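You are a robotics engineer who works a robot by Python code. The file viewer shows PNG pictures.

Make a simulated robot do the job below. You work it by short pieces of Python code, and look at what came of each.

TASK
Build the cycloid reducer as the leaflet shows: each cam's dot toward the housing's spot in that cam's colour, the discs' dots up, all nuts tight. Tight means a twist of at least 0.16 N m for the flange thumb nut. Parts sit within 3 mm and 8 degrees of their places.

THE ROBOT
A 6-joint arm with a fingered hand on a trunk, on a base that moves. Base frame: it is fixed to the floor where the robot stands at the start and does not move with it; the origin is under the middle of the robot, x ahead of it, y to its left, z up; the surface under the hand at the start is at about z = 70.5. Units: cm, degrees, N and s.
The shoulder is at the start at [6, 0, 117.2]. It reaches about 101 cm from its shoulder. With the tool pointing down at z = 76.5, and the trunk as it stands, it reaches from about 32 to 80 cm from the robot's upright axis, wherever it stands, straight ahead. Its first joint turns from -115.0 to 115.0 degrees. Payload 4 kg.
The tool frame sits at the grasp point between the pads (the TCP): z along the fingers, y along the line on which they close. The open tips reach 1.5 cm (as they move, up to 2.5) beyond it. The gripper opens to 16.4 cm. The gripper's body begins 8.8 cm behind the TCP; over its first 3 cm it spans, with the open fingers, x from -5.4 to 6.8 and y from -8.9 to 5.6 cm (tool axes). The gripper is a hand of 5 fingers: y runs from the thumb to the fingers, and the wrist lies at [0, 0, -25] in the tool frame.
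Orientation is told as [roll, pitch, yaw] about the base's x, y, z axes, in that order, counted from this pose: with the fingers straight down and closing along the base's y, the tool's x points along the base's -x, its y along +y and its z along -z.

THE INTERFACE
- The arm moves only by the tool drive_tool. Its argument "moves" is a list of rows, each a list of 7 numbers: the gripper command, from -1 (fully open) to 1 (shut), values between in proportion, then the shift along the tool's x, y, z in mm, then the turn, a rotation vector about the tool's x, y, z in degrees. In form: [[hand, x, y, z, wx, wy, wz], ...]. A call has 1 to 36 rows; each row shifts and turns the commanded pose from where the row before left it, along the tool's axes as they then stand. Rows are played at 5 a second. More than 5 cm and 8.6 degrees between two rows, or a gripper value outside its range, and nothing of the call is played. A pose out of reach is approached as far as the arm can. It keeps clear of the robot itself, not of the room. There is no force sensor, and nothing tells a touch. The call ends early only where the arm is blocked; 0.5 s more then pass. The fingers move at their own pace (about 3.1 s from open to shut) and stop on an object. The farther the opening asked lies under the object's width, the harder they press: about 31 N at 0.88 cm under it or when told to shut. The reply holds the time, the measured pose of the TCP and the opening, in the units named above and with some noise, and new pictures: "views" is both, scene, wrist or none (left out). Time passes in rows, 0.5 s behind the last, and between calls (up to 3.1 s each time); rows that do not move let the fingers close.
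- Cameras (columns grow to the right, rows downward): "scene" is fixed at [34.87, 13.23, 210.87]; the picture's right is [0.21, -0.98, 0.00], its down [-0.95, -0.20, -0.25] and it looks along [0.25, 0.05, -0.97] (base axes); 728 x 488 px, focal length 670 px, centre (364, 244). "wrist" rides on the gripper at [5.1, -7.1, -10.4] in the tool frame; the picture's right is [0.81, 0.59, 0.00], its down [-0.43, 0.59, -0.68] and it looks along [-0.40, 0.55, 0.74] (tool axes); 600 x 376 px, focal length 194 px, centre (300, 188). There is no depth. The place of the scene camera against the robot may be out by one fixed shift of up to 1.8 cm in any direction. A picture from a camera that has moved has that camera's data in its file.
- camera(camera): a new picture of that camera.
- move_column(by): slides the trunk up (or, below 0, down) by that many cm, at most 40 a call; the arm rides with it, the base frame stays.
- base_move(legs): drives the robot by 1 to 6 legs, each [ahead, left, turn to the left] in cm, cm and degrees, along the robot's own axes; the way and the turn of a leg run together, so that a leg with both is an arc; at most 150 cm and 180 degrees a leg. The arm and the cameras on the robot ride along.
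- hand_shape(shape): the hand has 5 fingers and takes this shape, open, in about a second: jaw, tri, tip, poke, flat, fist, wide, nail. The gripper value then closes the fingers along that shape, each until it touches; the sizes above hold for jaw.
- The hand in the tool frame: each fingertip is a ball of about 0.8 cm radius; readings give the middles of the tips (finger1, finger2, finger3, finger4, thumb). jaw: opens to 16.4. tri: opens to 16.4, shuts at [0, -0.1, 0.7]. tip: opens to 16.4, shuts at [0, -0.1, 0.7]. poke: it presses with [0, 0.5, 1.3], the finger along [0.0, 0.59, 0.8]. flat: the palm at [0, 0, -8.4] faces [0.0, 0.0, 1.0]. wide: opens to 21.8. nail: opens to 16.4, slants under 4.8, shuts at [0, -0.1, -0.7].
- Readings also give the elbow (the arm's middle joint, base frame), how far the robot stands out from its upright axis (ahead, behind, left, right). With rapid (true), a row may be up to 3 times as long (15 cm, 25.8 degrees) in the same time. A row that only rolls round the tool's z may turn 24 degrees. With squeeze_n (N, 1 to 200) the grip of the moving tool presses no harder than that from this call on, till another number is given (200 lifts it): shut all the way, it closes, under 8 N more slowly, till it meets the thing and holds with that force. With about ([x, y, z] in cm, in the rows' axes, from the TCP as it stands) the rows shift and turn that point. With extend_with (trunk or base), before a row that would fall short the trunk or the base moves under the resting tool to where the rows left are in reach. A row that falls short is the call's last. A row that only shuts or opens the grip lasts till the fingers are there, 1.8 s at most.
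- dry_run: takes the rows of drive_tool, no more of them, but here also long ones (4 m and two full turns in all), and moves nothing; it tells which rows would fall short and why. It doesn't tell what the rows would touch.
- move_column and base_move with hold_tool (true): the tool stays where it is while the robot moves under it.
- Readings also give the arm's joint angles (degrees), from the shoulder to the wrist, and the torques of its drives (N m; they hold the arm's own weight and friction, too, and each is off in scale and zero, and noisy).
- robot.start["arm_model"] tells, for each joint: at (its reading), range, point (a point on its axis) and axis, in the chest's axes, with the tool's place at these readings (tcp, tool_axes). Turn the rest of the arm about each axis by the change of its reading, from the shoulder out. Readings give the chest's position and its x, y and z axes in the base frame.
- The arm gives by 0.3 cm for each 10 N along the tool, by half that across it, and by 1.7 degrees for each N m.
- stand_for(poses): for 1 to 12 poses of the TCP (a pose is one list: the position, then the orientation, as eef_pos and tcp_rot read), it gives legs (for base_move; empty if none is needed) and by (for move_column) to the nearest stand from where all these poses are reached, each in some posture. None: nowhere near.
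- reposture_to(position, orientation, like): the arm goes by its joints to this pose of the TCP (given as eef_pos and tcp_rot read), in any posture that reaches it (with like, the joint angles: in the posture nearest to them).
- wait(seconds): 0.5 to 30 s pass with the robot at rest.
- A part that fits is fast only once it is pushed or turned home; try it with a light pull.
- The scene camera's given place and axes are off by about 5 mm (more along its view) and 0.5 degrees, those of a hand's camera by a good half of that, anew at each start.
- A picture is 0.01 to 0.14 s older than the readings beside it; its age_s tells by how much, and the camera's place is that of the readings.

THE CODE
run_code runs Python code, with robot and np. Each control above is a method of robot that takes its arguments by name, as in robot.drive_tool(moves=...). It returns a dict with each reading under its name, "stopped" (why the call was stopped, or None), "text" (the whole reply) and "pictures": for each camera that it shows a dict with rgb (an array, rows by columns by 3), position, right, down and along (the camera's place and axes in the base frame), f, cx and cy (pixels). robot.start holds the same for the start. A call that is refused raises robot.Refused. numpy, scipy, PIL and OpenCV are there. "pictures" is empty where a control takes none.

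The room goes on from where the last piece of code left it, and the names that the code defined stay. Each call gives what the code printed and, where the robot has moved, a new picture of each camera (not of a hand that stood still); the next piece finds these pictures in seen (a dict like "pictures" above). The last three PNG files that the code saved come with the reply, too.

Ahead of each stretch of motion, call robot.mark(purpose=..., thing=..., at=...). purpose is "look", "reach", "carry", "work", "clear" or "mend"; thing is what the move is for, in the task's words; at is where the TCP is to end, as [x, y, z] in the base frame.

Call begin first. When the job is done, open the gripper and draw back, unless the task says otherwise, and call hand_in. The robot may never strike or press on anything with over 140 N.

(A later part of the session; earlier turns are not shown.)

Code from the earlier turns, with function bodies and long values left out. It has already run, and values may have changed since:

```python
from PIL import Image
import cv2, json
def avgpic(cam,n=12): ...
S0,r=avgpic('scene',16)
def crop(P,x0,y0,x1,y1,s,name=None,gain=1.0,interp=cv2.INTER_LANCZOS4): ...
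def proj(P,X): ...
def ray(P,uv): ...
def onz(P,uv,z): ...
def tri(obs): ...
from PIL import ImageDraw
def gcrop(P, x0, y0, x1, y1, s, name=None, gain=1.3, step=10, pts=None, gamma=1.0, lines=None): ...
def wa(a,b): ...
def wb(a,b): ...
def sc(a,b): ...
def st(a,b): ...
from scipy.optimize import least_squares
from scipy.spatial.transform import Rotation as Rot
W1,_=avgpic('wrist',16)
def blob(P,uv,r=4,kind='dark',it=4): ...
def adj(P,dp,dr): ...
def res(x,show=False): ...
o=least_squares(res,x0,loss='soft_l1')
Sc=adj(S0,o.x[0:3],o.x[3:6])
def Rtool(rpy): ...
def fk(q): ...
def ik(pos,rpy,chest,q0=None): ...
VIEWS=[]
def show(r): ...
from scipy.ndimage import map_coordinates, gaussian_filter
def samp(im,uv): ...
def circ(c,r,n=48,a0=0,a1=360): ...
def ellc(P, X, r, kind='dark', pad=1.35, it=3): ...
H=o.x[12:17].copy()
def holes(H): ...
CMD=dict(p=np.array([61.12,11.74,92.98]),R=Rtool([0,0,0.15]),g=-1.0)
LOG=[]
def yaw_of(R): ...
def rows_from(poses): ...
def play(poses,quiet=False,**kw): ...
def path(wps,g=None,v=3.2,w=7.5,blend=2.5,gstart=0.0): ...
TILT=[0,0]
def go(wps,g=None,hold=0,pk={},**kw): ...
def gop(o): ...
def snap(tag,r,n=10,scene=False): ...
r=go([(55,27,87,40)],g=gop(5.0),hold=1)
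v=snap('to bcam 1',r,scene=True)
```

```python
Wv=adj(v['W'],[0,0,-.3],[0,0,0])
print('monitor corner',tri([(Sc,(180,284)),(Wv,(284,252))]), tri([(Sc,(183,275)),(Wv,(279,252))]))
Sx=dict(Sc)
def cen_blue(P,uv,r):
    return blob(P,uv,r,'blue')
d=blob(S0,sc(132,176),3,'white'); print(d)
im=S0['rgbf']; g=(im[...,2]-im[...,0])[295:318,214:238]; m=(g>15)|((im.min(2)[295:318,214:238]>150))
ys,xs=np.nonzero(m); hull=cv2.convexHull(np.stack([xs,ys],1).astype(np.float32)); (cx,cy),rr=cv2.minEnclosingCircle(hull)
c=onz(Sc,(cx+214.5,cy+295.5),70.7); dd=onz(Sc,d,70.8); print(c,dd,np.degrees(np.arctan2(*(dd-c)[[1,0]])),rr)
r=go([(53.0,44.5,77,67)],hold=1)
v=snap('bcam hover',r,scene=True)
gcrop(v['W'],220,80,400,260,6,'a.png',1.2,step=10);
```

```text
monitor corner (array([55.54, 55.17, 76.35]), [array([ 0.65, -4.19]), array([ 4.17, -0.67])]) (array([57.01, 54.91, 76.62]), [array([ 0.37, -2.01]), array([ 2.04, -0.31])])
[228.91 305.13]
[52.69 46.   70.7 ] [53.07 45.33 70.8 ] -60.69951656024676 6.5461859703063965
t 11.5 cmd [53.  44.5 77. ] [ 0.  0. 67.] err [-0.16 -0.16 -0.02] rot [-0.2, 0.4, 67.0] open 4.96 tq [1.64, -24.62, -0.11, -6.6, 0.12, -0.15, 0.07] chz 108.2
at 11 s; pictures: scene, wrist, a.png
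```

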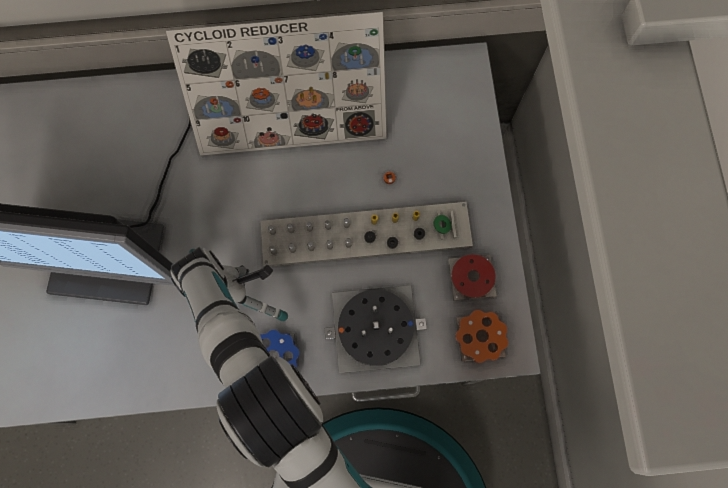

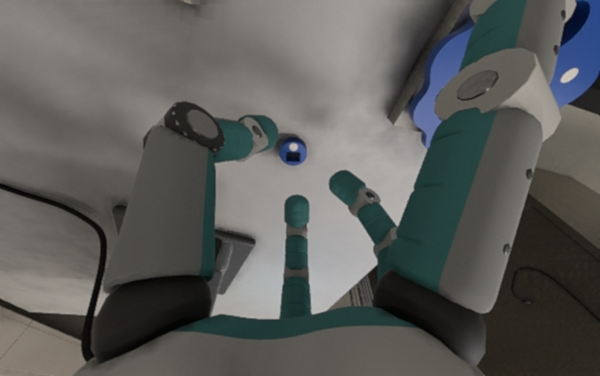

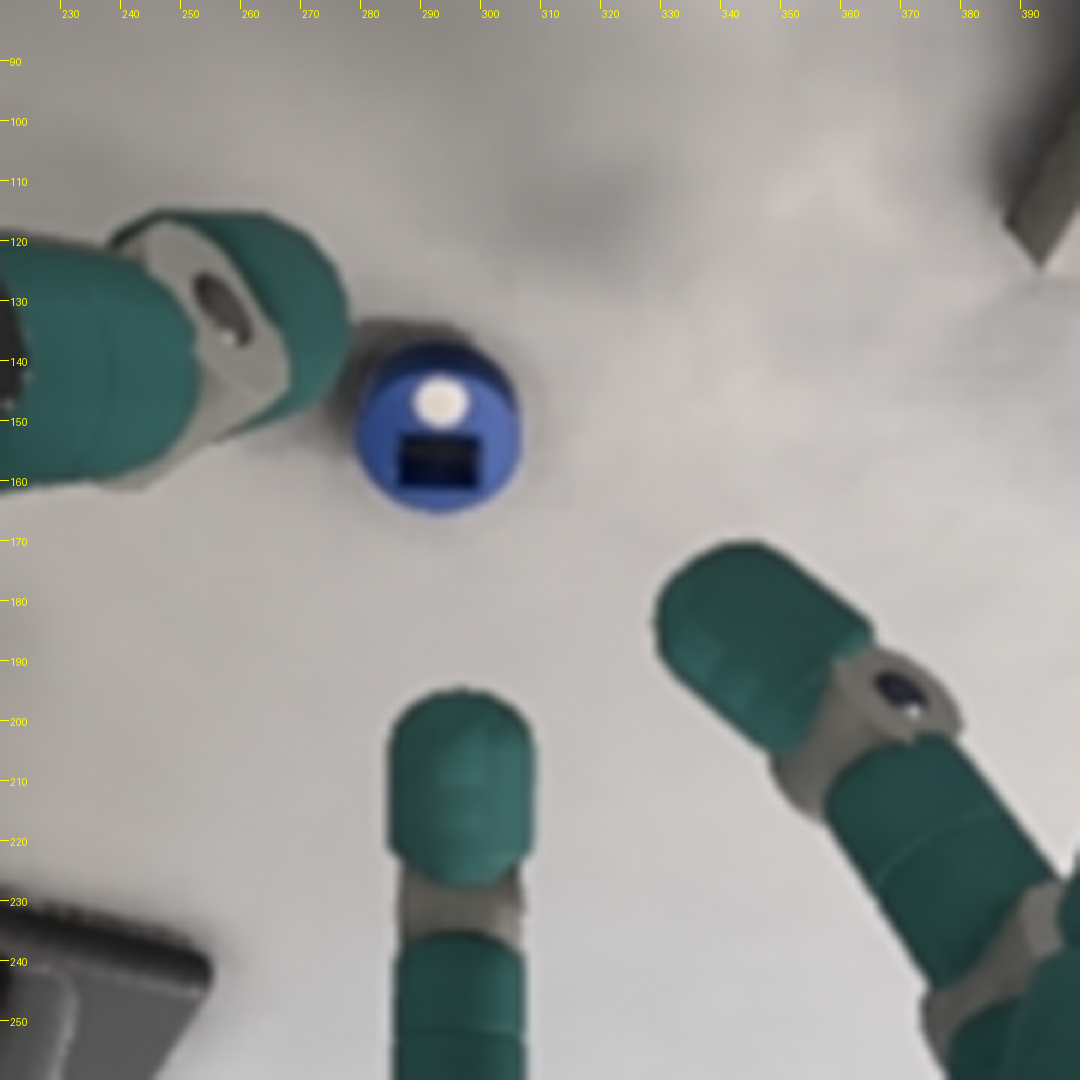

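```python
S1,_=avgpic('scene',16)
for v in VIEWS:
    R=Rtool(v['r']['tcp_rot']); P=v['W']
    print(v['tag'],R.T@(P['position']-v['r']['eef_pos']),np.round(R.T@P['right'],4).tolist(),np.round(R.T@P['along'],4).tolist())
    pf,Rf=fk(v['r']['joint angles']); Rc=np.array(v['r']['chest axes']).T
    print('    fk',Rc@pf+v['r']['chest position']-v['r']['eef_pos'],yaw_of(Rc@Rf))
gcrop(S1,320,275,440,385,10,'a.png',1.3,gamma=.7);
gcrop(VIEWS[-1]['W'],270,128,316,174,22,'b.png',1.3,gamma=.6,step=5);
```

```text
after base [  5.05  -6.94 -10.44] [0.8076, 0.5896, -0.0] [-0.3996, 0.5474, 0.7354]
    fk [-0.2  -0.08  0.16] [-0.12  0.21  0.08]
after column [  5.03  -7.07 -10.39] [0.8081, 0.589, 0.0001] [-0.3991, 0.5475, 0.7356]
    fk [-0.12 -0.28  0.08] [-0.09  0.08  0.08]
to bcam 1 [  4.95  -7.2  -10.42] [0.8107, 0.5854, -0.0] [-0.3961, 0.5485, 0.7363]
    fk [ 0.01 -0.1   0.  ] [ 0.06  0.21 39.74]
bcam hover [  5.19  -7.24 -10.37] [0.8095, 0.5871, -0.0007] [-0.3982, 0.55, 0.7341]
    fk [-0.17 -0.22  0.22] [-0.2   0.35 67.13]
at 11 s; pictures: a.png, b.png
```

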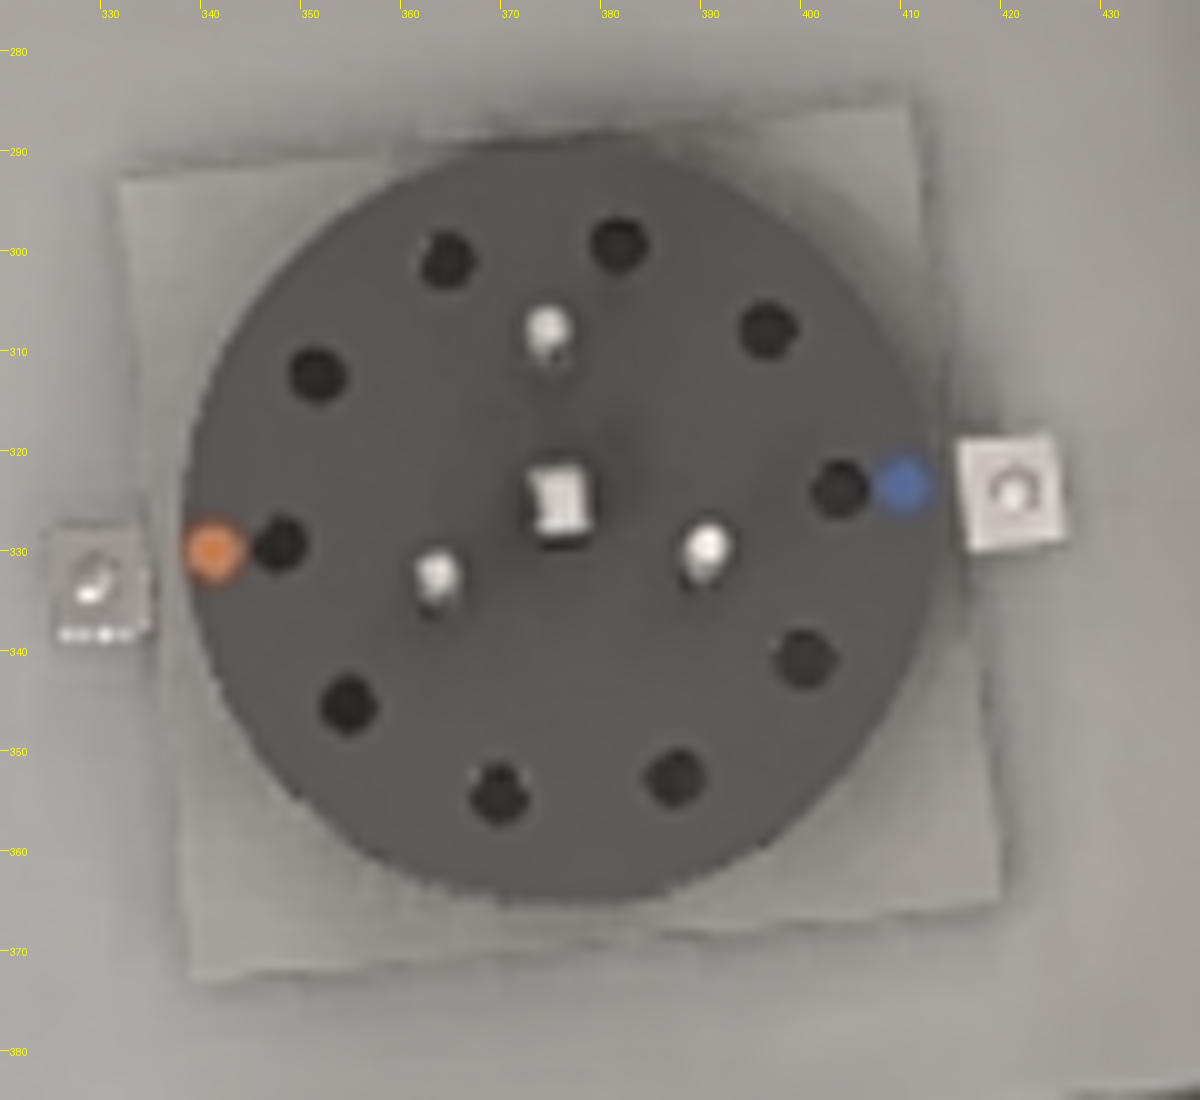

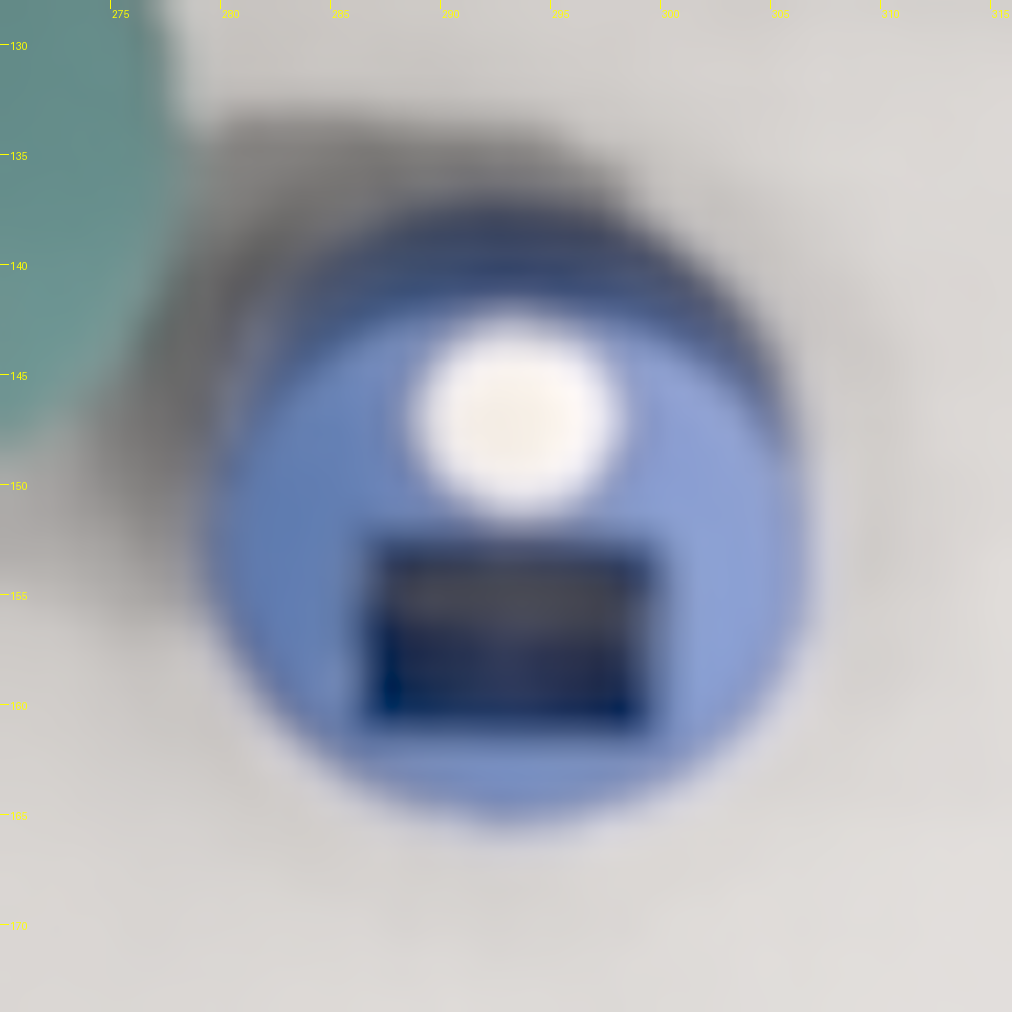

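```python
CAMP0=np.array([5.08,-7.08,-10.4])
_r=np.array([0.809,0.5878,0.]);_a=np.array([-0.3985,0.5485,0.7351]);_a/=np.linalg.norm(_a);_r=_r-(_r@_a)*_a;_r/=np.linalg.norm(_r)
CAMR0=np.stack([_r,np.cross(_a,_r),_a],1)
def camR(P): return np.stack([P['right'],P['down'],P['along']],1)
def meas_pose(v):
    R2=camR(v['W'])@CAMR0.T; U,_,Vt=np.linalg.svd(R2); R2=U@Vt
    R1=Rtool(v['r']['tcp_rot']); R=Rot.from_matrix([R1,R2]).mean().as_matrix()
    p=(np.array(v['r']['eef_pos'])+v['W']['position']-R@CAMP0)/2
    return p,R
HE=np.zeros(6)
def mkcam(W,p,R,he=None):
    he=HE if he is None else he
    Q=dict(W); Rc=R@Rot.from_rotvec(np.radians(he[3:])).as_matrix()@CAMR0
    Q['position']=p+R@(CAMP0+he[:3]); Q['right'],Q['down'],Q['along']=Rc.T
    return Q
def toolcam(W,he=None): return mkcam(W,np.zeros(3),Rtool([0,0,0]),he)   # frame: hand at yaw 0, origin TCP, z up
def edges(P,X,Tn,rng=2.5,feat=None,sign=0):
    """X: n x 3 curve points, Tn: tangents. returns found pixel, normal, strength"""
    u=proj(P,X); t=proj(P,X+1e-3*Tn)-u; t/=np.linalg.norm(t,axis=1,keepdims=True)+1e-12; n=np.stack([t[:,1],-t[:,0]],1)
    s=np.arange(-rng-1,rng+1.01,.125)
    c=samp(P['rgbf'],u[:,None]+s[None,:,None]*n[:,None])
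    if feat is not None: c=feat(c)[...,None]
    from scipy.ndimage import gaussian_filter1d
    d=gaussian_filter1d(c,4,axis=1,order=1,mode='nearest')*8
    g=np.linalg.norm(d,axis=2) if not sign else sign*d[...,0]
    g[:,np.abs(s)>rng]=0
    k=np.clip(g.argmax(1),1,len(s)-2); i=np.arange(len(k)); a,b,cc=g[i,k-1],g[i,k],g[i,k+1]
    off=s[k]+.125*np.clip(.5*(a-cc)/(a-2*b+cc-1e-9),-1,1)
    st_=np.where(np.abs(off)<rng-.2,b,0)
    return u+off[:,None]*n,n,st_
def fitmodel(Ps,model,x0,rng=(3,2,1.5,1.5),prior=None,minst=6,feat=None,ret=False,fs=.25):
    """model(x,P)-> list of polylines (n x 3)."""
    x=np.array(x0,float); Ps=Ps if isinstance(Ps,list) else [Ps]
    for rg in rng:
        obs=[]
        for P in Ps:
            Ls=model(x,P); X=np.concatenate(Ls); Tn=np.concatenate([np.gradient(L,axis=0) for L in Ls])
            u,n,s=edges(P,X,Tn,rg,feat); ok=(s>minst)&(u[:,0]>1)&(u[:,1]>1)&(u[:,0]<P['rgbf'].shape[1]-1)&(u[:,1]<P['rgbf'].shape[0]-1)
            if 'mask' in P: ok&=samp(P['mask'][...,None].astype(float),u)[:,0]<.5
            obs.append((u,n,ok))
        def f(x):
            r=[((proj(P,np.concatenate(model(x,P)))-u)*n).sum(1)[ok] for P,(u,n,ok) in zip(Ps,obs)]
            if prior is not None: r.append(prior(x))
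            return np.concatenate(r)
        o=least_squares(f,x,loss='cauchy',f_scale=fs); x=o.x
    rr=f(x)
    if not ret: print('fit',np.round(x,3).tolist(),'n',len(rr),'med',round(np.median(abs(rr)),2),'inl',round((abs(rr)<.5).mean(),2))
    return x
def Rz(a): return Rot.from_euler('z',a,degrees=True).as_matrix()
def seg(a,b,n=7,m=.2): return np.array(a,float)+np.linspace(m,1-m,n)[:,None]*(np.array(b,float)-a)
def rect(c,a,w,l,n=7):
    q=[np.array(c)+Rz(a)@[sx*w/2,sy*l/2,0] for sx,sy in((1,-1),(1,1),(-1,1),(-1,-1))]
    return [seg(q[i],q[(i+1)%4],n) for i in range(4)]
def azim(P,c): d=P['position']-c; return np.degrees(np.arctan2(d[1],d[0]))
def cam_model(x,P):
    cx,cy,cz,a,R,t,e,w,l,dd,dr=x; c=np.array([cx,cy,cz]); u=Rz(a)@[1,0,0]; az=azim(P,c)
    return [circ(c,R,30,az+35,az+325),circ(c-[0,0,t],R,12,az-55,az+55),circ(c+dd*u,dr,12)]+rect(c-e*u,a,w,l)
def overlay(P,Ls,name,m=10,s=None,gain=1.3,gamma=.75):
    uv=[proj(P,L) for L in Ls]; A=np.concatenate(uv); h,w=P['rgbf'].shape[:2]
    x0,y0=np.maximum(A.min(0)-m,0).astype(int); x1,y1=np.minimum(A.max(0)+m,[w,h]).astype(int)
    s=s or max(1,int(800/max(x1-x0,y1-y0)))
    return gcrop(P,x0,y0,x1,y1,s,name,gain,lines=uv,gamma=gamma)
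v=VIEWS[-1]; P=mkcam(v['W'],*meas_pose(v)); c=onz(P,(293.2,153.3),70.9); print(c)
x=fitmodel(P,cam_model,[c[0],c[1],70.9,-60,1.3,.8,.35,1.0,1.3,.7,.4],prior=lambda x:[(x[2]-70.9)*50])
overlay(P,cam_model(x,P),'a.png'); bcam=x
```

```text
[52.59 46.12 70.9 ]
fit [52.523, 46.216, 70.9, -61.855, 1.358, 1.02, 0.266, 1.198, 1.365, 0.823, 0.43] n 81 med 0.08 inl 0.9
at 11 s; pictures: a.png
```

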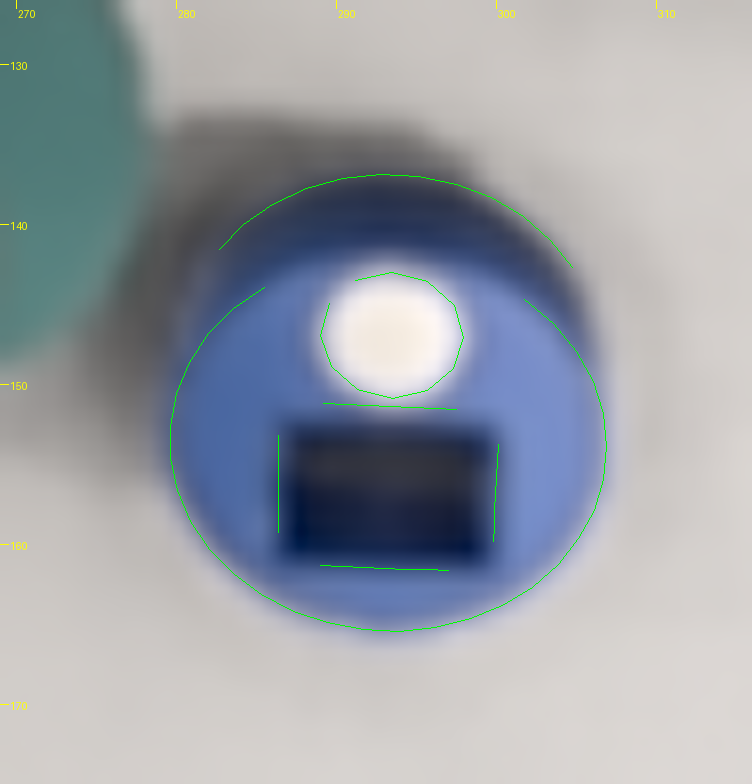

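```python
def cam_model(x,P):
    cx,cy,cz,a,R,t,e,w,l,dd,dr=x; c=np.array([cx,cy,cz]); u=Rz(a)@[1,0,0]; az=azim(P,c); n=Rz(a)@[0,1,0]
    q=c-e*u+w/2*u
    return [circ(c,R,30,az+35,az+325),circ(c-[0,0,t],R,12,az-55,az+55),circ(c+dd*u,dr,12,a-120,a+120),seg(q-.5*n,q-.35*n,3,0),seg(q+.35*n,q+.5*n,3,0)]+rect(c-e*u,a,w,l)[1:]
bcam=fitmodel(P,cam_model,[52.52,46.2,70.9,-61.8,1.35,1,.35,1.05,1.35,.8,.43],rng=(1,1,1),prior=lambda x:[(x[2]-70.9)*50])
V00=dict(tag='start',W=W1,r=dict(eef_pos=[51.31,8.53,102.04],tcp_rot=[-.1,.1,.1]))
ALL=[V00]+VIEWS
for v in ALL: v['obs']={}
SOBS={}
PTS={'ospot':([52.27,20.6,73],.55,'orange'),'bspot':([56.4,6.75,73],.55,'blue'),
 'bd1':([47.63,32.25,73.1],.45,'white'),'bd2':([43.43,36.88,73.1],.45,'white'),'bd3':([41.48,30.97,73.1],.45,'white'),
 'bcd':([53.0,45.4,70.9],.42,'white'),'ocd':([87.63,16.75,70.9],.42,'white'),
 'od1':([59.03,-5.58,73.15],.45,'white'),'sl1':([77.44,18.49,74.2],.35,'dark'),'sl2':([78.69,14.04,74.2],.35,'dark'),'sl3':([80.04,9.67,74.2],.35,'dark'),
 'fh1':([66.98,-2.63,72.6],.45,'dark')}
for i,X in enumerate(holes(H)): PTS['h%d'%i]=(X+[-.1,.08,0],.57,'dark')
vis={'start':'ospot bspot bd1 bd2 bd3 bcd ocd od1 h0 h1 h3 h4 h5 h6 h7 h8 h9','after base':'ospot bspot ocd h0 h1 h2 h3 h4 h5 h6 h7 h8 h9',
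'after column':'ospot bspot ocd h0 h1 h2 h3 h4 h5 h6 h7 h9','to bcam 1':'ospot h0 h1 bd1 bd2 bd3','bcam hover':'bcd bd3'}
tiles=[]
def observe(P,names,pad=1.5,pts=None):
    out={}; pts=pts or PTS
    for k in names:
        X,r,kind=pts[k]; u,rr,con,Xn=ellc(P,X,r,kind,pad=2.0,it=3); u,rr,con,Xn=ellc(P,Xn,r,kind,pad=pad,it=4); out[k]=u
        x0,y0=int(u[0])-12,int(u[1])-12
        if x0>=0 and y0>=0:
            I=gcrop(P,x0,y0,x0+24,y0+24,4,pts=[u],step=1000,gamma=.7); ImageDraw.Draw(I).text((2,2),k,fill=(255,255,0)); tiles.append(I)
    return out
def sheet(name,n=14):
    I=Image.new('RGB',(96*n,96*((len(tiles)-1)//n+1)))
    for i,t in enumerate(tiles): I.paste(t,(96*(i%n),96*(i//n)))
    I.save(name); tiles.clear()
for v in ALL:
    v['obs']=observe(mkcam(v['W'],*meas_pose(v),he=np.array([0,0,.3,0,0,0])),vis[v['tag']].split())
Sc1=adj(S1,o.x[0:3],o.x[3:6])
SOBS.update(observe(Sc1,['ospot','bspot','ocd','od1']+['h%d'%i for i in range(10)])); SOBS.update(observe(Sc,['bd1','bd2','bd3','bcd']))
sheet('a.png')
```

```text
fit [52.523, 46.217, 70.9, -61.869, 1.358, 1.024, 0.319, 1.091, 1.368, 0.84, 0.424] n 80 med 0.07 inl 0.95
at 11 s; pictures: a.png
```

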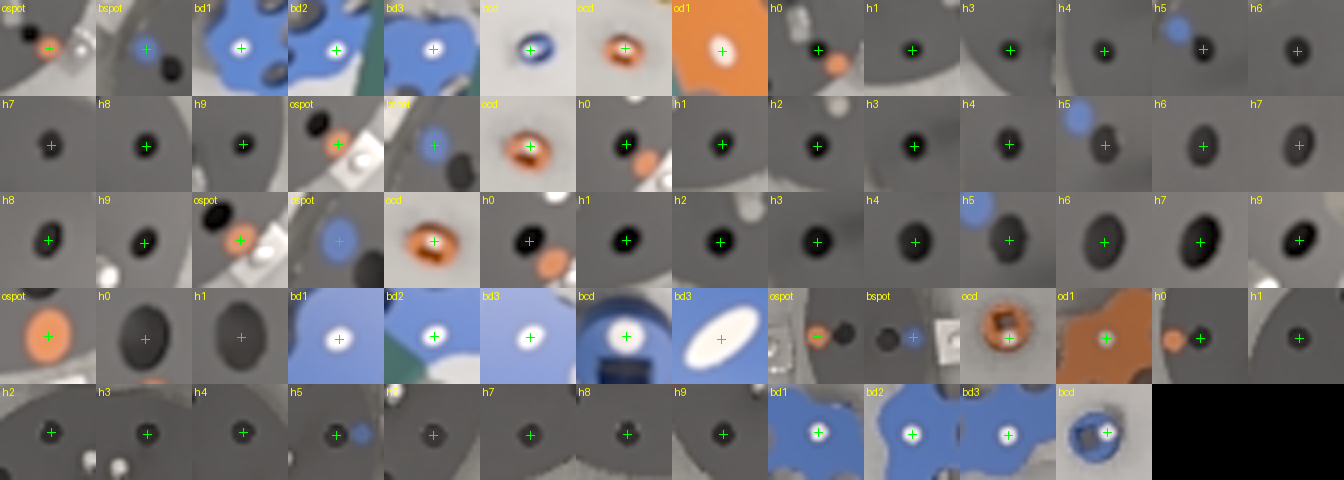

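```python
from scipy.sparse import lil_matrix
BA=dict(H=H.copy(),sc=o.x[:6].copy(),pts={k:np.array(PTS[k][0],float) for k in PTS if k[0]!='h'})
def run_ba(views,verbose=True,extra=None,samez=(('bd1','bd2','bd3'),('bcd','ocd'))):
    global HE,H,Sc
    cnt={}
    for d in [v['obs'] for v in views]+[SOBS]:
        for k in d:
            if not (k[0]=='h' and k[1:].isdigit()): cnt[k]=cnt.get(k,0)+1
    names=[k for k in cnt if cnt[k]>=2]; nv=len(views); MP=[meas_pose(v) for v in views]
    x0=np.r_[HE,BA['sc'],BA['H'],np.concatenate([BA['pts'][k] for k in names]),np.zeros(6*nv)]
    def unpack(x):
        pts={k:x[17+3*i:20+3*i] for i,k in enumerate(names)}
        for i,X in enumerate(holes(x[12:17])): pts['h%d'%i]=X
        return x[:6],x[6:12],x[12:17],pts,x[17+3*len(names):].reshape(nv,6)
    def f(x,sh=False):
        he,s,Hh,pts,dv=unpack(x); r=[he[:3]/.25,he[3:]/.3,s[:3]/1.3,s[3:]/.5]
        for g in samez:
            g=[k for k in g if k in pts]
            r.append([(pts[k][2]-pts[g[0]][2])/.03 for k in g[1:]])
        Sx=adj(S1,s[:3],s[3:]); ks=[k for k in SOBS if k in pts]
        e=proj(Sx,[pts[k] for k in ks])-[SOBS[k] for k in ks]; r.append(e.ravel()/.12)
        if sh: print('scene rms',e.std().round(3))
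        for v,(p,R),d in zip(views,MP,dv):
            p2=p+d[:3]; R2=Rot.from_rotvec(np.radians(d[3:])).as_matrix()@R; r+=[d[:3]/.07,d[3:]/.08]
            ks=[k for k in v['obs'] if k in pts]
            e=np.zeros(1)
            if ks: e=proj(mkcam(v['W'],p2,R2,he),[pts[k] for k in ks])-[v['obs'][k] for k in ks]; r.append(e.ravel()/.15)
            if sh:
                v['pose']=(p2,R2)
                if verbose: print(v['tag'],'rms',e.std().round(2),'d',d, 'vs cmd',(p2-v['cp']) if 'cp' in v else '')
        if extra: r.append(extra(he,Hh,pts))
        return np.concatenate(r)
    oo=least_squares(f,x0,loss='soft_l1',f_scale=1.5,x_scale='jac'); f(oo.x,True)
    sd=np.sqrt(np.diag(np.linalg.pinv(oo.jac.T@oo.jac)))
    HE,BA['sc'],BA['H'],pts,dv=unpack(oo.x); H=BA['H']; Sc=adj(S1,BA['sc'][:3],BA['sc'][3:])
    BA['pts'].update({k:pts[k] for k in names})
    print('HE',HE,'sd',sd[:6]); print('scene',BA['sc']); print('H',np.round(H,3).tolist(),'sd',sd[12:17])
    if verbose:
        for i,k in enumerate(names): print(k,pts[k],sd[17+3*i:20+3*i])
run_ba(ALL)
def vcam(v): return mkcam(v['W'],*v.get('pose',meas_pose(v)))
P=vcam(VIEWS[-1]); z=BA['pts']['bcd'][2]
bcam=fitmodel(P,cam_model,np.r_[onz(P,(293.2,153.3),z),bcam[3:]],rng=(1.5,1,1),prior=lambda x:[(x[2]-z)*50])
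# fingertips in the wrist picture
T=toolcam(VIEWS[-1]['W']); ft=np.array(VIEWS[-1]['r']['fingertips'])@Rtool([0,0,0]).T
Ls=[]
for c in ft[[1,2,4]]:
    d=c-T['position']; d/=np.linalg.norm(d); a=np.cross(d,[0,0,1]); a/=np.linalg.norm(a); b=np.cross(d,a); t=np.linspace(0,6.3,30)[:,None]
    Ls.append(c+.8*(a*np.cos(t)+b*np.sin(t)))
overlay(T,Ls,'a.png',m=15);
```

```text
scene rms 0.057
start rms 0.06 d [-0.03  0.05 -0.02  0.02  0.02 -0.  ] vs cmd 
after base rms 0.08 d [ 0.04 -0.   -0.01  0.   -0.01 -0.01] vs cmd 
after column rms 0.06 d [ 0.02 -0.08  0.05 -0.03  0.02 -0.02] vs cmd 
to bcam 1 rms 0.03 d [-0.02  0.06 -0.04  0.01 -0.    0.02] vs cmd [-0.09 -0.24  0.1 ]
bcam hover rms 0.02 d [-0.   -0.03  0.02  0.01 -0.    0.04] vs cmd [-0.11 -0.27 -0.01]
HE [-0.17  0.24  0.03 -0.05  0.09 -0.34] sd [0.14 0.16 0.25 0.14 0.13 0.27]
scene [ 0.2  -0.34  0.98 -0.13 -0.18 -0.58]
H [54.358, 13.871, 73.772, 5.812, 107.071] sd [0.14 0.13 0.28 0.02 0.27]
ospot [52.25 20.73 73.76] [0.13 0.13 0.28]
bspot [56.45  7.03 73.74] [0.15 0.15 0.3 ]
bd1 [47.59 32.22 74.01] [0.13 0.12 0.27]
bd2 [43.44 36.83 74.01] [0.13 0.11 0.27]
bd3 [41.52 30.94 74.01] [0.11 0.1  0.27]
bcd [52.92 45.18 71.84] [0.17 0.16 0.29]
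ocd [87.13 17.06 71.84] [0.23 0.27 0.3 ]
od1 [59.03 -5.1  73.99] [0.21 0.18 0.4 ]
fit [52.575, 45.857, 71.841, -61.505, 1.278, 1.552, 0.302, 1.025, 1.288, 0.79, 0.398] n 72 med 0.06 inl 0.96
at 11 s; pictures: a.png
```

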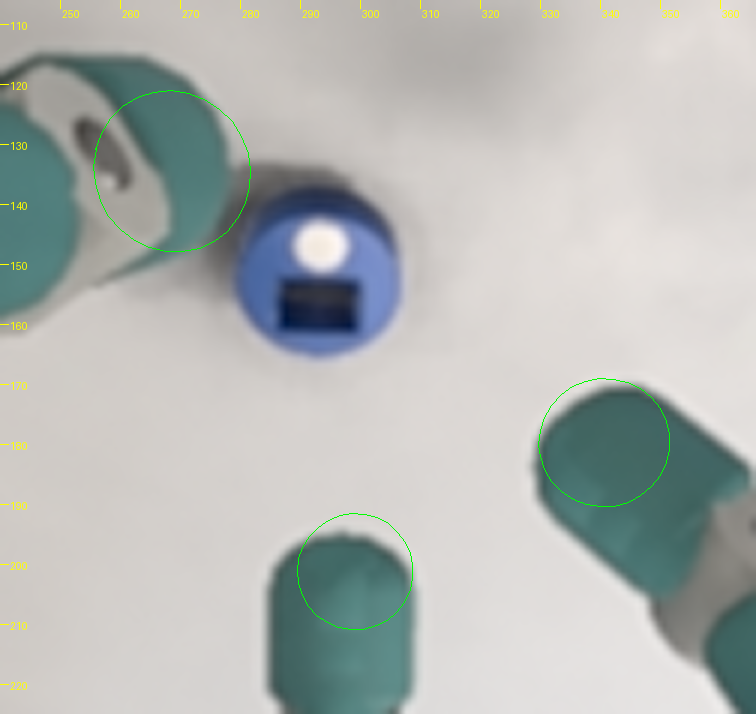

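```python
OFF=np.array([-0.1,-0.25,0.0])   # true minus commanded
tgt=np.array([bcam[0],bcam[1],73.1])-OFF
r=go([(tgt[0],tgt[1],75.0,67),(*tgt,67)],hold=1,pk=dict(v=1.5,blend=1))
v=snap('bcam low',r); ALL.append(v)
P=vcam(v); 
x=fitmodel(P,cam_model,np.r_[bcam[:5],1.0,bcam[6:]],rng=(3,2,1,1),prior=lambda x:[(x[2]-z)*50])
overlay(P,cam_model(x,P),'a.png',m=40);
```

```text
t 12.7 cmd [52.68 46.11 73.1 ] [ 0.  0. 67.] err [-0.36 -0.25  0.08] rot [0.2, 0.1, 66.9] open 4.96 tq [1.25, -25.3, -0.17, -6.69, 0.0, -0.14, 0.13] chz 108.2
fit [52.473, 45.904, 71.841, -61.776, 1.289, 0.988, 0.291, 1.021, 1.341, 0.794, 0.394] n 81 med 0.08 inl 0.98
at 13 s; pictures: scene, wrist, a.png
```

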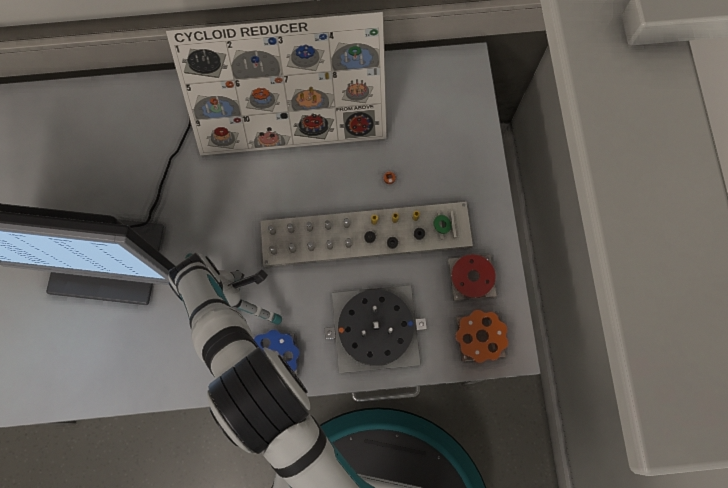

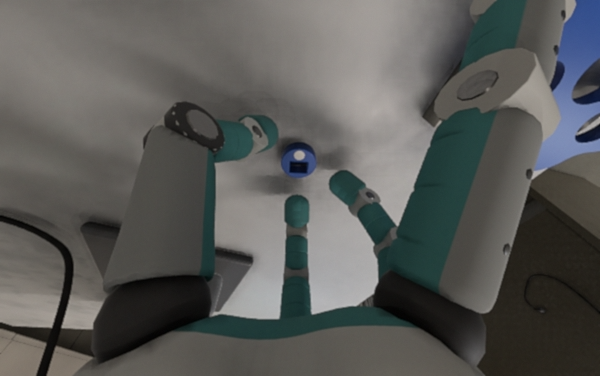

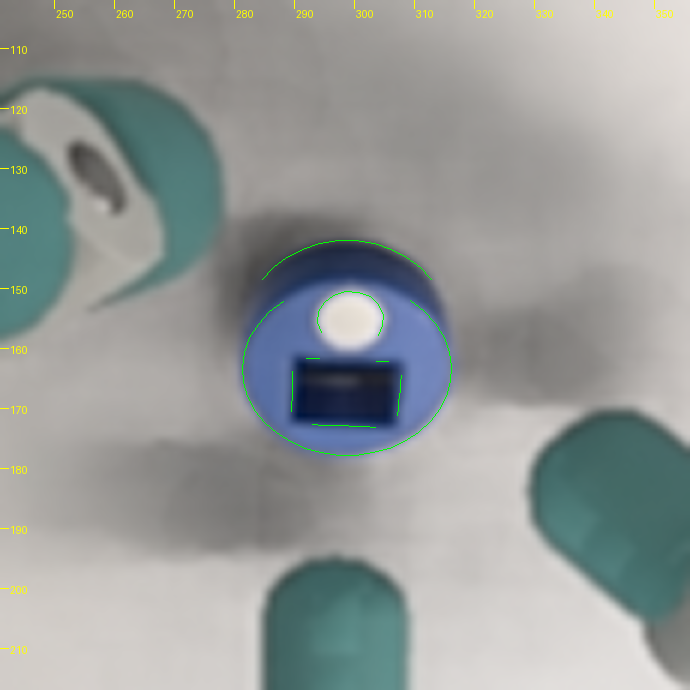

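```python
CAMG=np.array([1.29,1.0,0.3,1.02,1.34,0.795,0.395])
def cam_in_tool(v,x0,fixz=None,rng=(3,2,1,1),model=cam_model):
    T=toolcam(v['W'])
    return fitmodel(T,lambda x,P:model(np.r_[x,CAMG],P),x0,rng=rng,prior=(lambda x:[(x[2]-fixz)*50]) if fixz is not None else None)
xa=cam_in_tool(v,[0.1,0,-1.3,-128.8])
r=go([(tgt[0]+.05,tgt[1],72.15,67)],hold=1,pk=dict(v=.5))
v=snap('bcam touch',r)
xb=cam_in_tool(v,xa+[0,0,.8,0],rng=(4,3,2,1,1)); print(meas_pose(v)[0],meas_pose(VIEWS[-2])[0])
T=toolcam(v['W']); overlay(T,cam_model(np.r_[xb,CAMG],T),'a.png',m=40);
```

```text
fit [0.074, -0.007, -1.378, -128.738] n 80 med 0.08 inl 0.99
t 13.8 cmd [52.73 46.11 72.15] [ 0.  0. 67.] err [-0.18 -0.2   0.03] rot [0.2, 0.1, 66.9] open 4.96 tq [1.3, -25.27, 0.07, -5.7, -0.01, -0.18, 0.04] chz 108.2
fit [0.028, 0.152, -0.438, -129.074] n 78 med 0.11 inl 0.94
[52.61 45.85 72.25] [52.43 45.86 73.18]
at 14 s; pictures: scene, wrist, a.png
```

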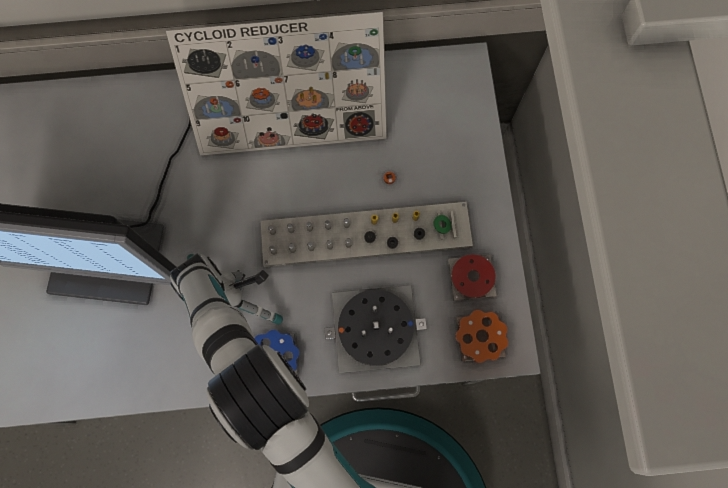

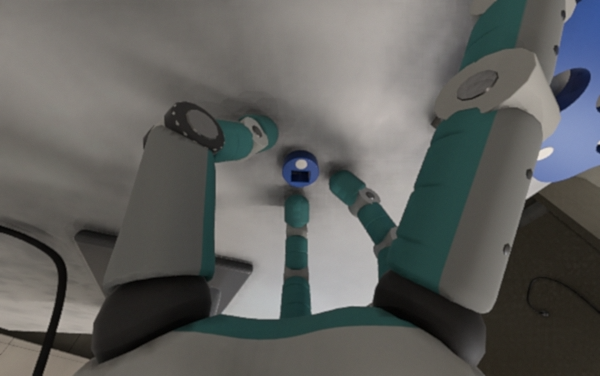

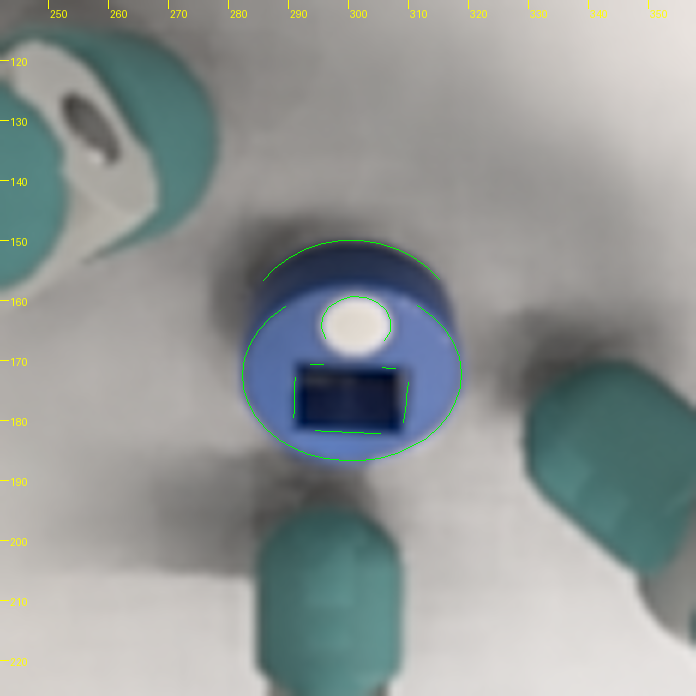

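```python
r=go([(CMD['p'][0],CMD['p'][1],72.0,67)],g=gop(3.4),hold=1,pk=dict(v=.5),squeeze_n=10); print(r['fingertips'])
v=snap('bcam touch2',r)
xc=cam_in_tool(v,xb,rng=(3,2,1,1)); print(meas_pose(v)[0])
T=toolcam(v['W']); overlay(T,cam_model(np.r_[xc,CAMG],T),'a.png',m=40);
```

```text
t 15.3 cmd [52.73 46.11 72.  ] [ 0.  0. 67.] err [-0.11 -0.14  0.13] rot [0.2, 0.1, 66.9] open 3.56 tq [1.38, -25.44, -0.5, -6.01, -0.07, -0.14, 0.12] chz 108.2
[[11.07, -3.57, -0.89], [1.41, 1.91, 0.61], [-1.39, 1.96, 0.52], [-11.16, -3.66, -0.88], [-0.05, -2.42, 0.64]]
fit [0.114, -0.014, -0.272, -127.9] n 79 med 0.14 inl 0.92
[52.73 45.92 72.08]
at 15 s; pictures: scene, wrist, a.png
```

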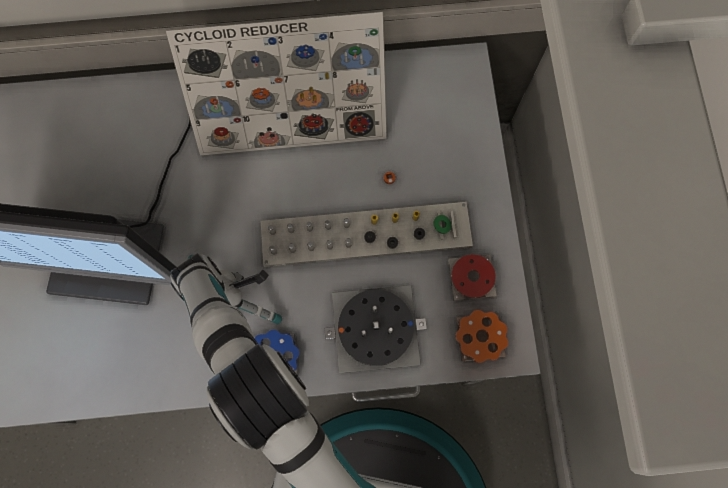

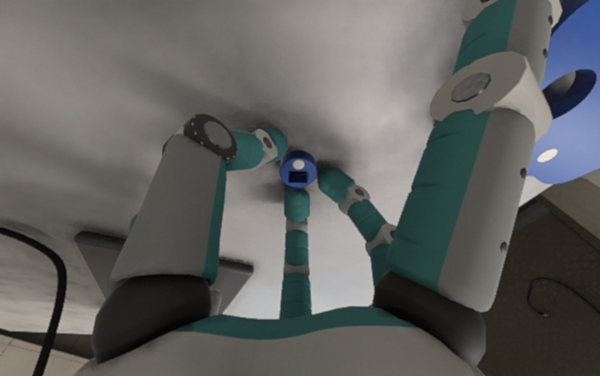

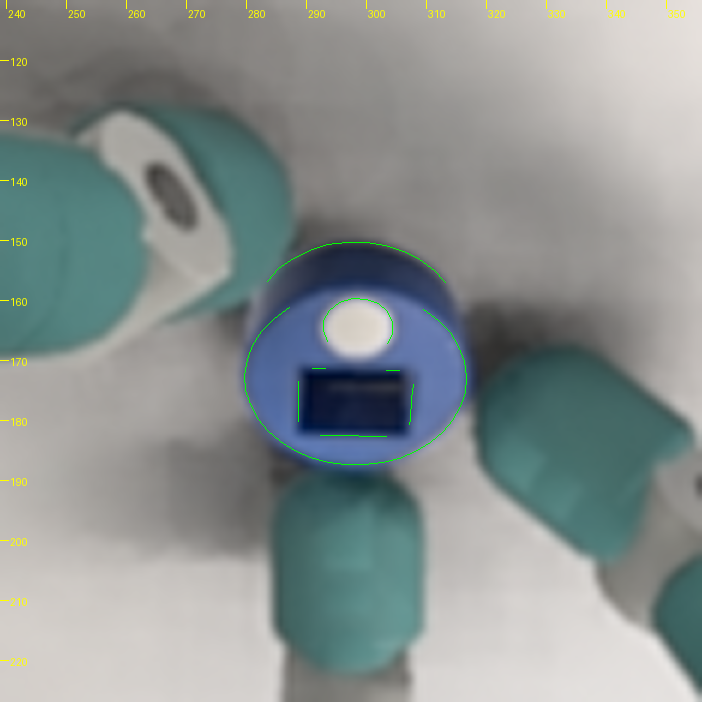

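```python
r=go([(CMD['p'][0],CMD['p'][1],72.08,67)],g=1,hold=3,pk=dict(v=.5),squeeze_n=10); print(r['fingertips'])
v=snap('bcam grip',r)
xd=cam_in_tool(v,xc,rng=(3,2,1,1)); print(meas_pose(v)[0])
T=toolcam(v['W']); overlay(T,cam_model(np.r_[xd,CAMG],T),'a.png',m=40);
robot.mark(purpose='carry',thing='blue cam',at=[54.45,13.6,75.1])
r=go([(CMD['p'][0],CMD['p'][1],75,67),(53.5,36,80.5,62)],hold=1,pk=dict(v=2)); print(r['fingertips'])
v=snap('bcam lifted',r)
xe=cam_in_tool(v,xd,rng=(3,2,1,1))
T=toolcam(v['W']); overlay(T,cam_model(np.r_[xe,CAMG],T),'b.png',m=40);
```

```text
t 17.0 cmd [52.73 46.11 72.08] [ 0.  0. 67.] err [-0.2  -0.23  0.  ] rot [0.2, 0.1, 66.9] open 2.27 tq [1.83, -24.78, -0.04, -6.82, -0.01, -0.08, 0.07] chz 108.2
[[9.92, -3.2, 0.05], [1.13, 1.48, 0.62], [-1.15, 1.48, 0.63], [-9.92, -3.15, 0.04], [-0.02, -1.84, 0.62]]
fit [0.166, -0.085, -0.256, -126.776] n 65 med 0.14 inl 0.85
[52.59 45.9  72.12]
t 19.6 cmd [53.5 36.  80.5] [ 0.  0. 62.] err [-0.09 -0.14  0.16] rot [0.0, 0.3, 61.8] open 2.25 tq [1.01, -19.85, 0.11, -7.16, 0.0, -0.03, 0.01] chz 108.2
[[8.91, -2.92, 0.53], [1.13, 1.48, 0.62], [-1.09, 1.47, 0.72], [-8.85, -2.91, 0.53], [-0.02, -1.84, 0.62]]
fit [0.199, -0.065, -0.322, -126.87] n 68 med 0.11 inl 0.85
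at 20 s; pictures: scene, wrist, a.png, b.png
```

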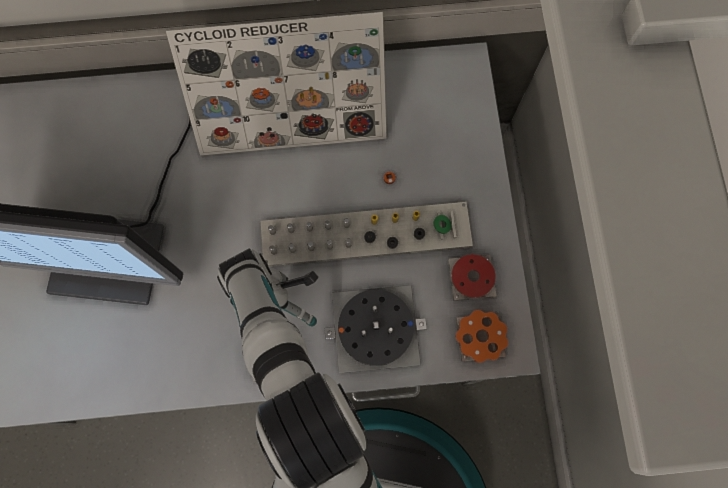

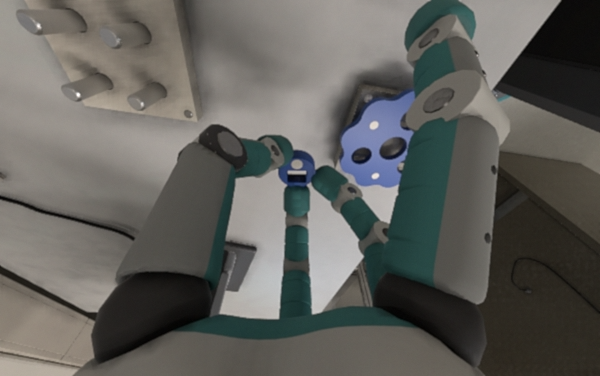

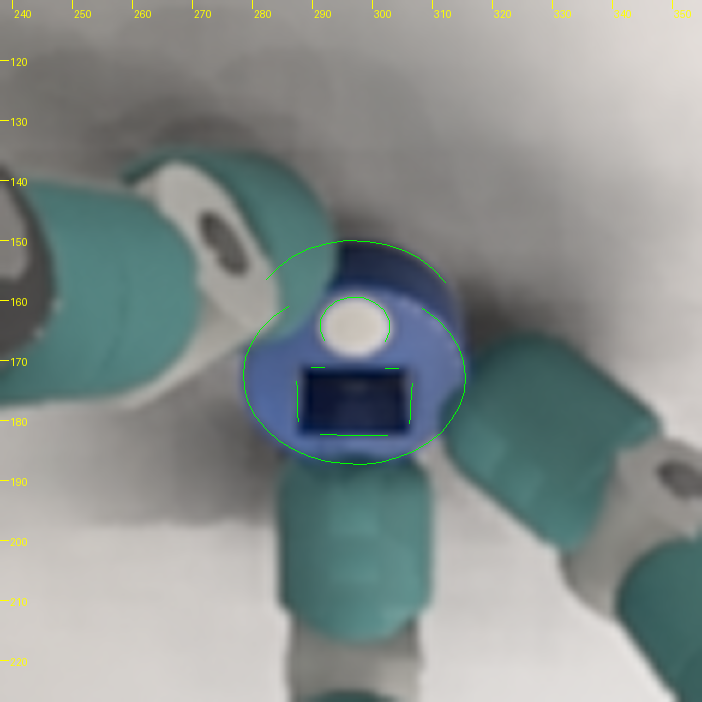

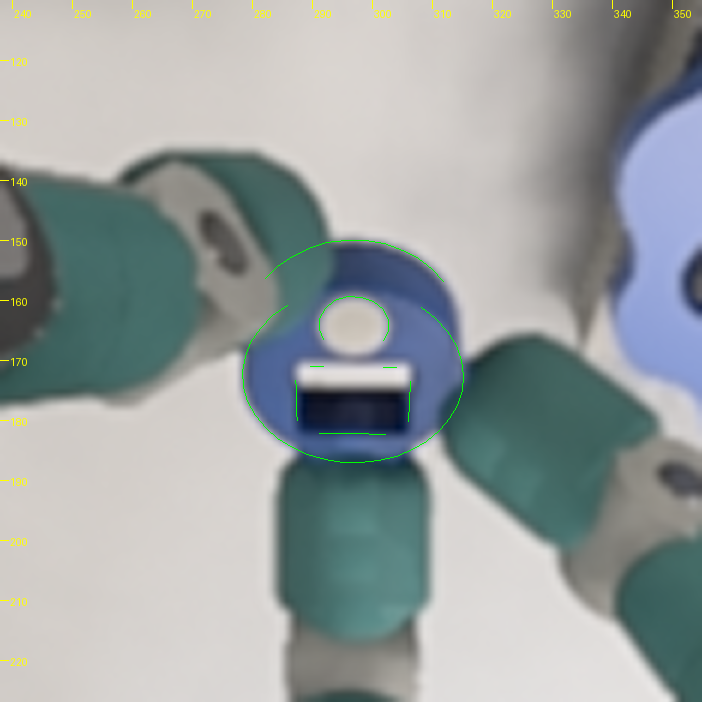

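```python
ALL+=[VIEWS[-1]]
u=Rz(H[4]+180)@[1,0,0]
tg=np.array([H[0],H[1],0])+.3*u-OFF
r=go([(54,24,81.8,56),(tg[0],tg[1],81.0,53.9)],hold=1,pk=dict(v=2.8)); print(r['fingertips'])
v=snap('bcam over',r); ALL.append(v)
gcrop(v['W'],180,20,420,240,5,'a.png',1.3,gamma=.7);
```

```text
t 22.2 cmd [54.55 13.83 81.  ] [ 0.   0.  53.9] err [-0.16 -0.03  0.13] rot [0.0, 0.6, 53.8] open 2.23 tq [1.02, -16.56, -0.35, -4.99, -0.13, -0.13, 0.14] chz 108.09
[[8.91, -2.92, 0.53], [1.13, 1.48, 0.62], [-1.07, 1.5, 0.62], [-8.85, -2.91, 0.53], [-0.02, -1.84, 0.62]]
at 22 s; pictures: scene, wrist, a.png
```

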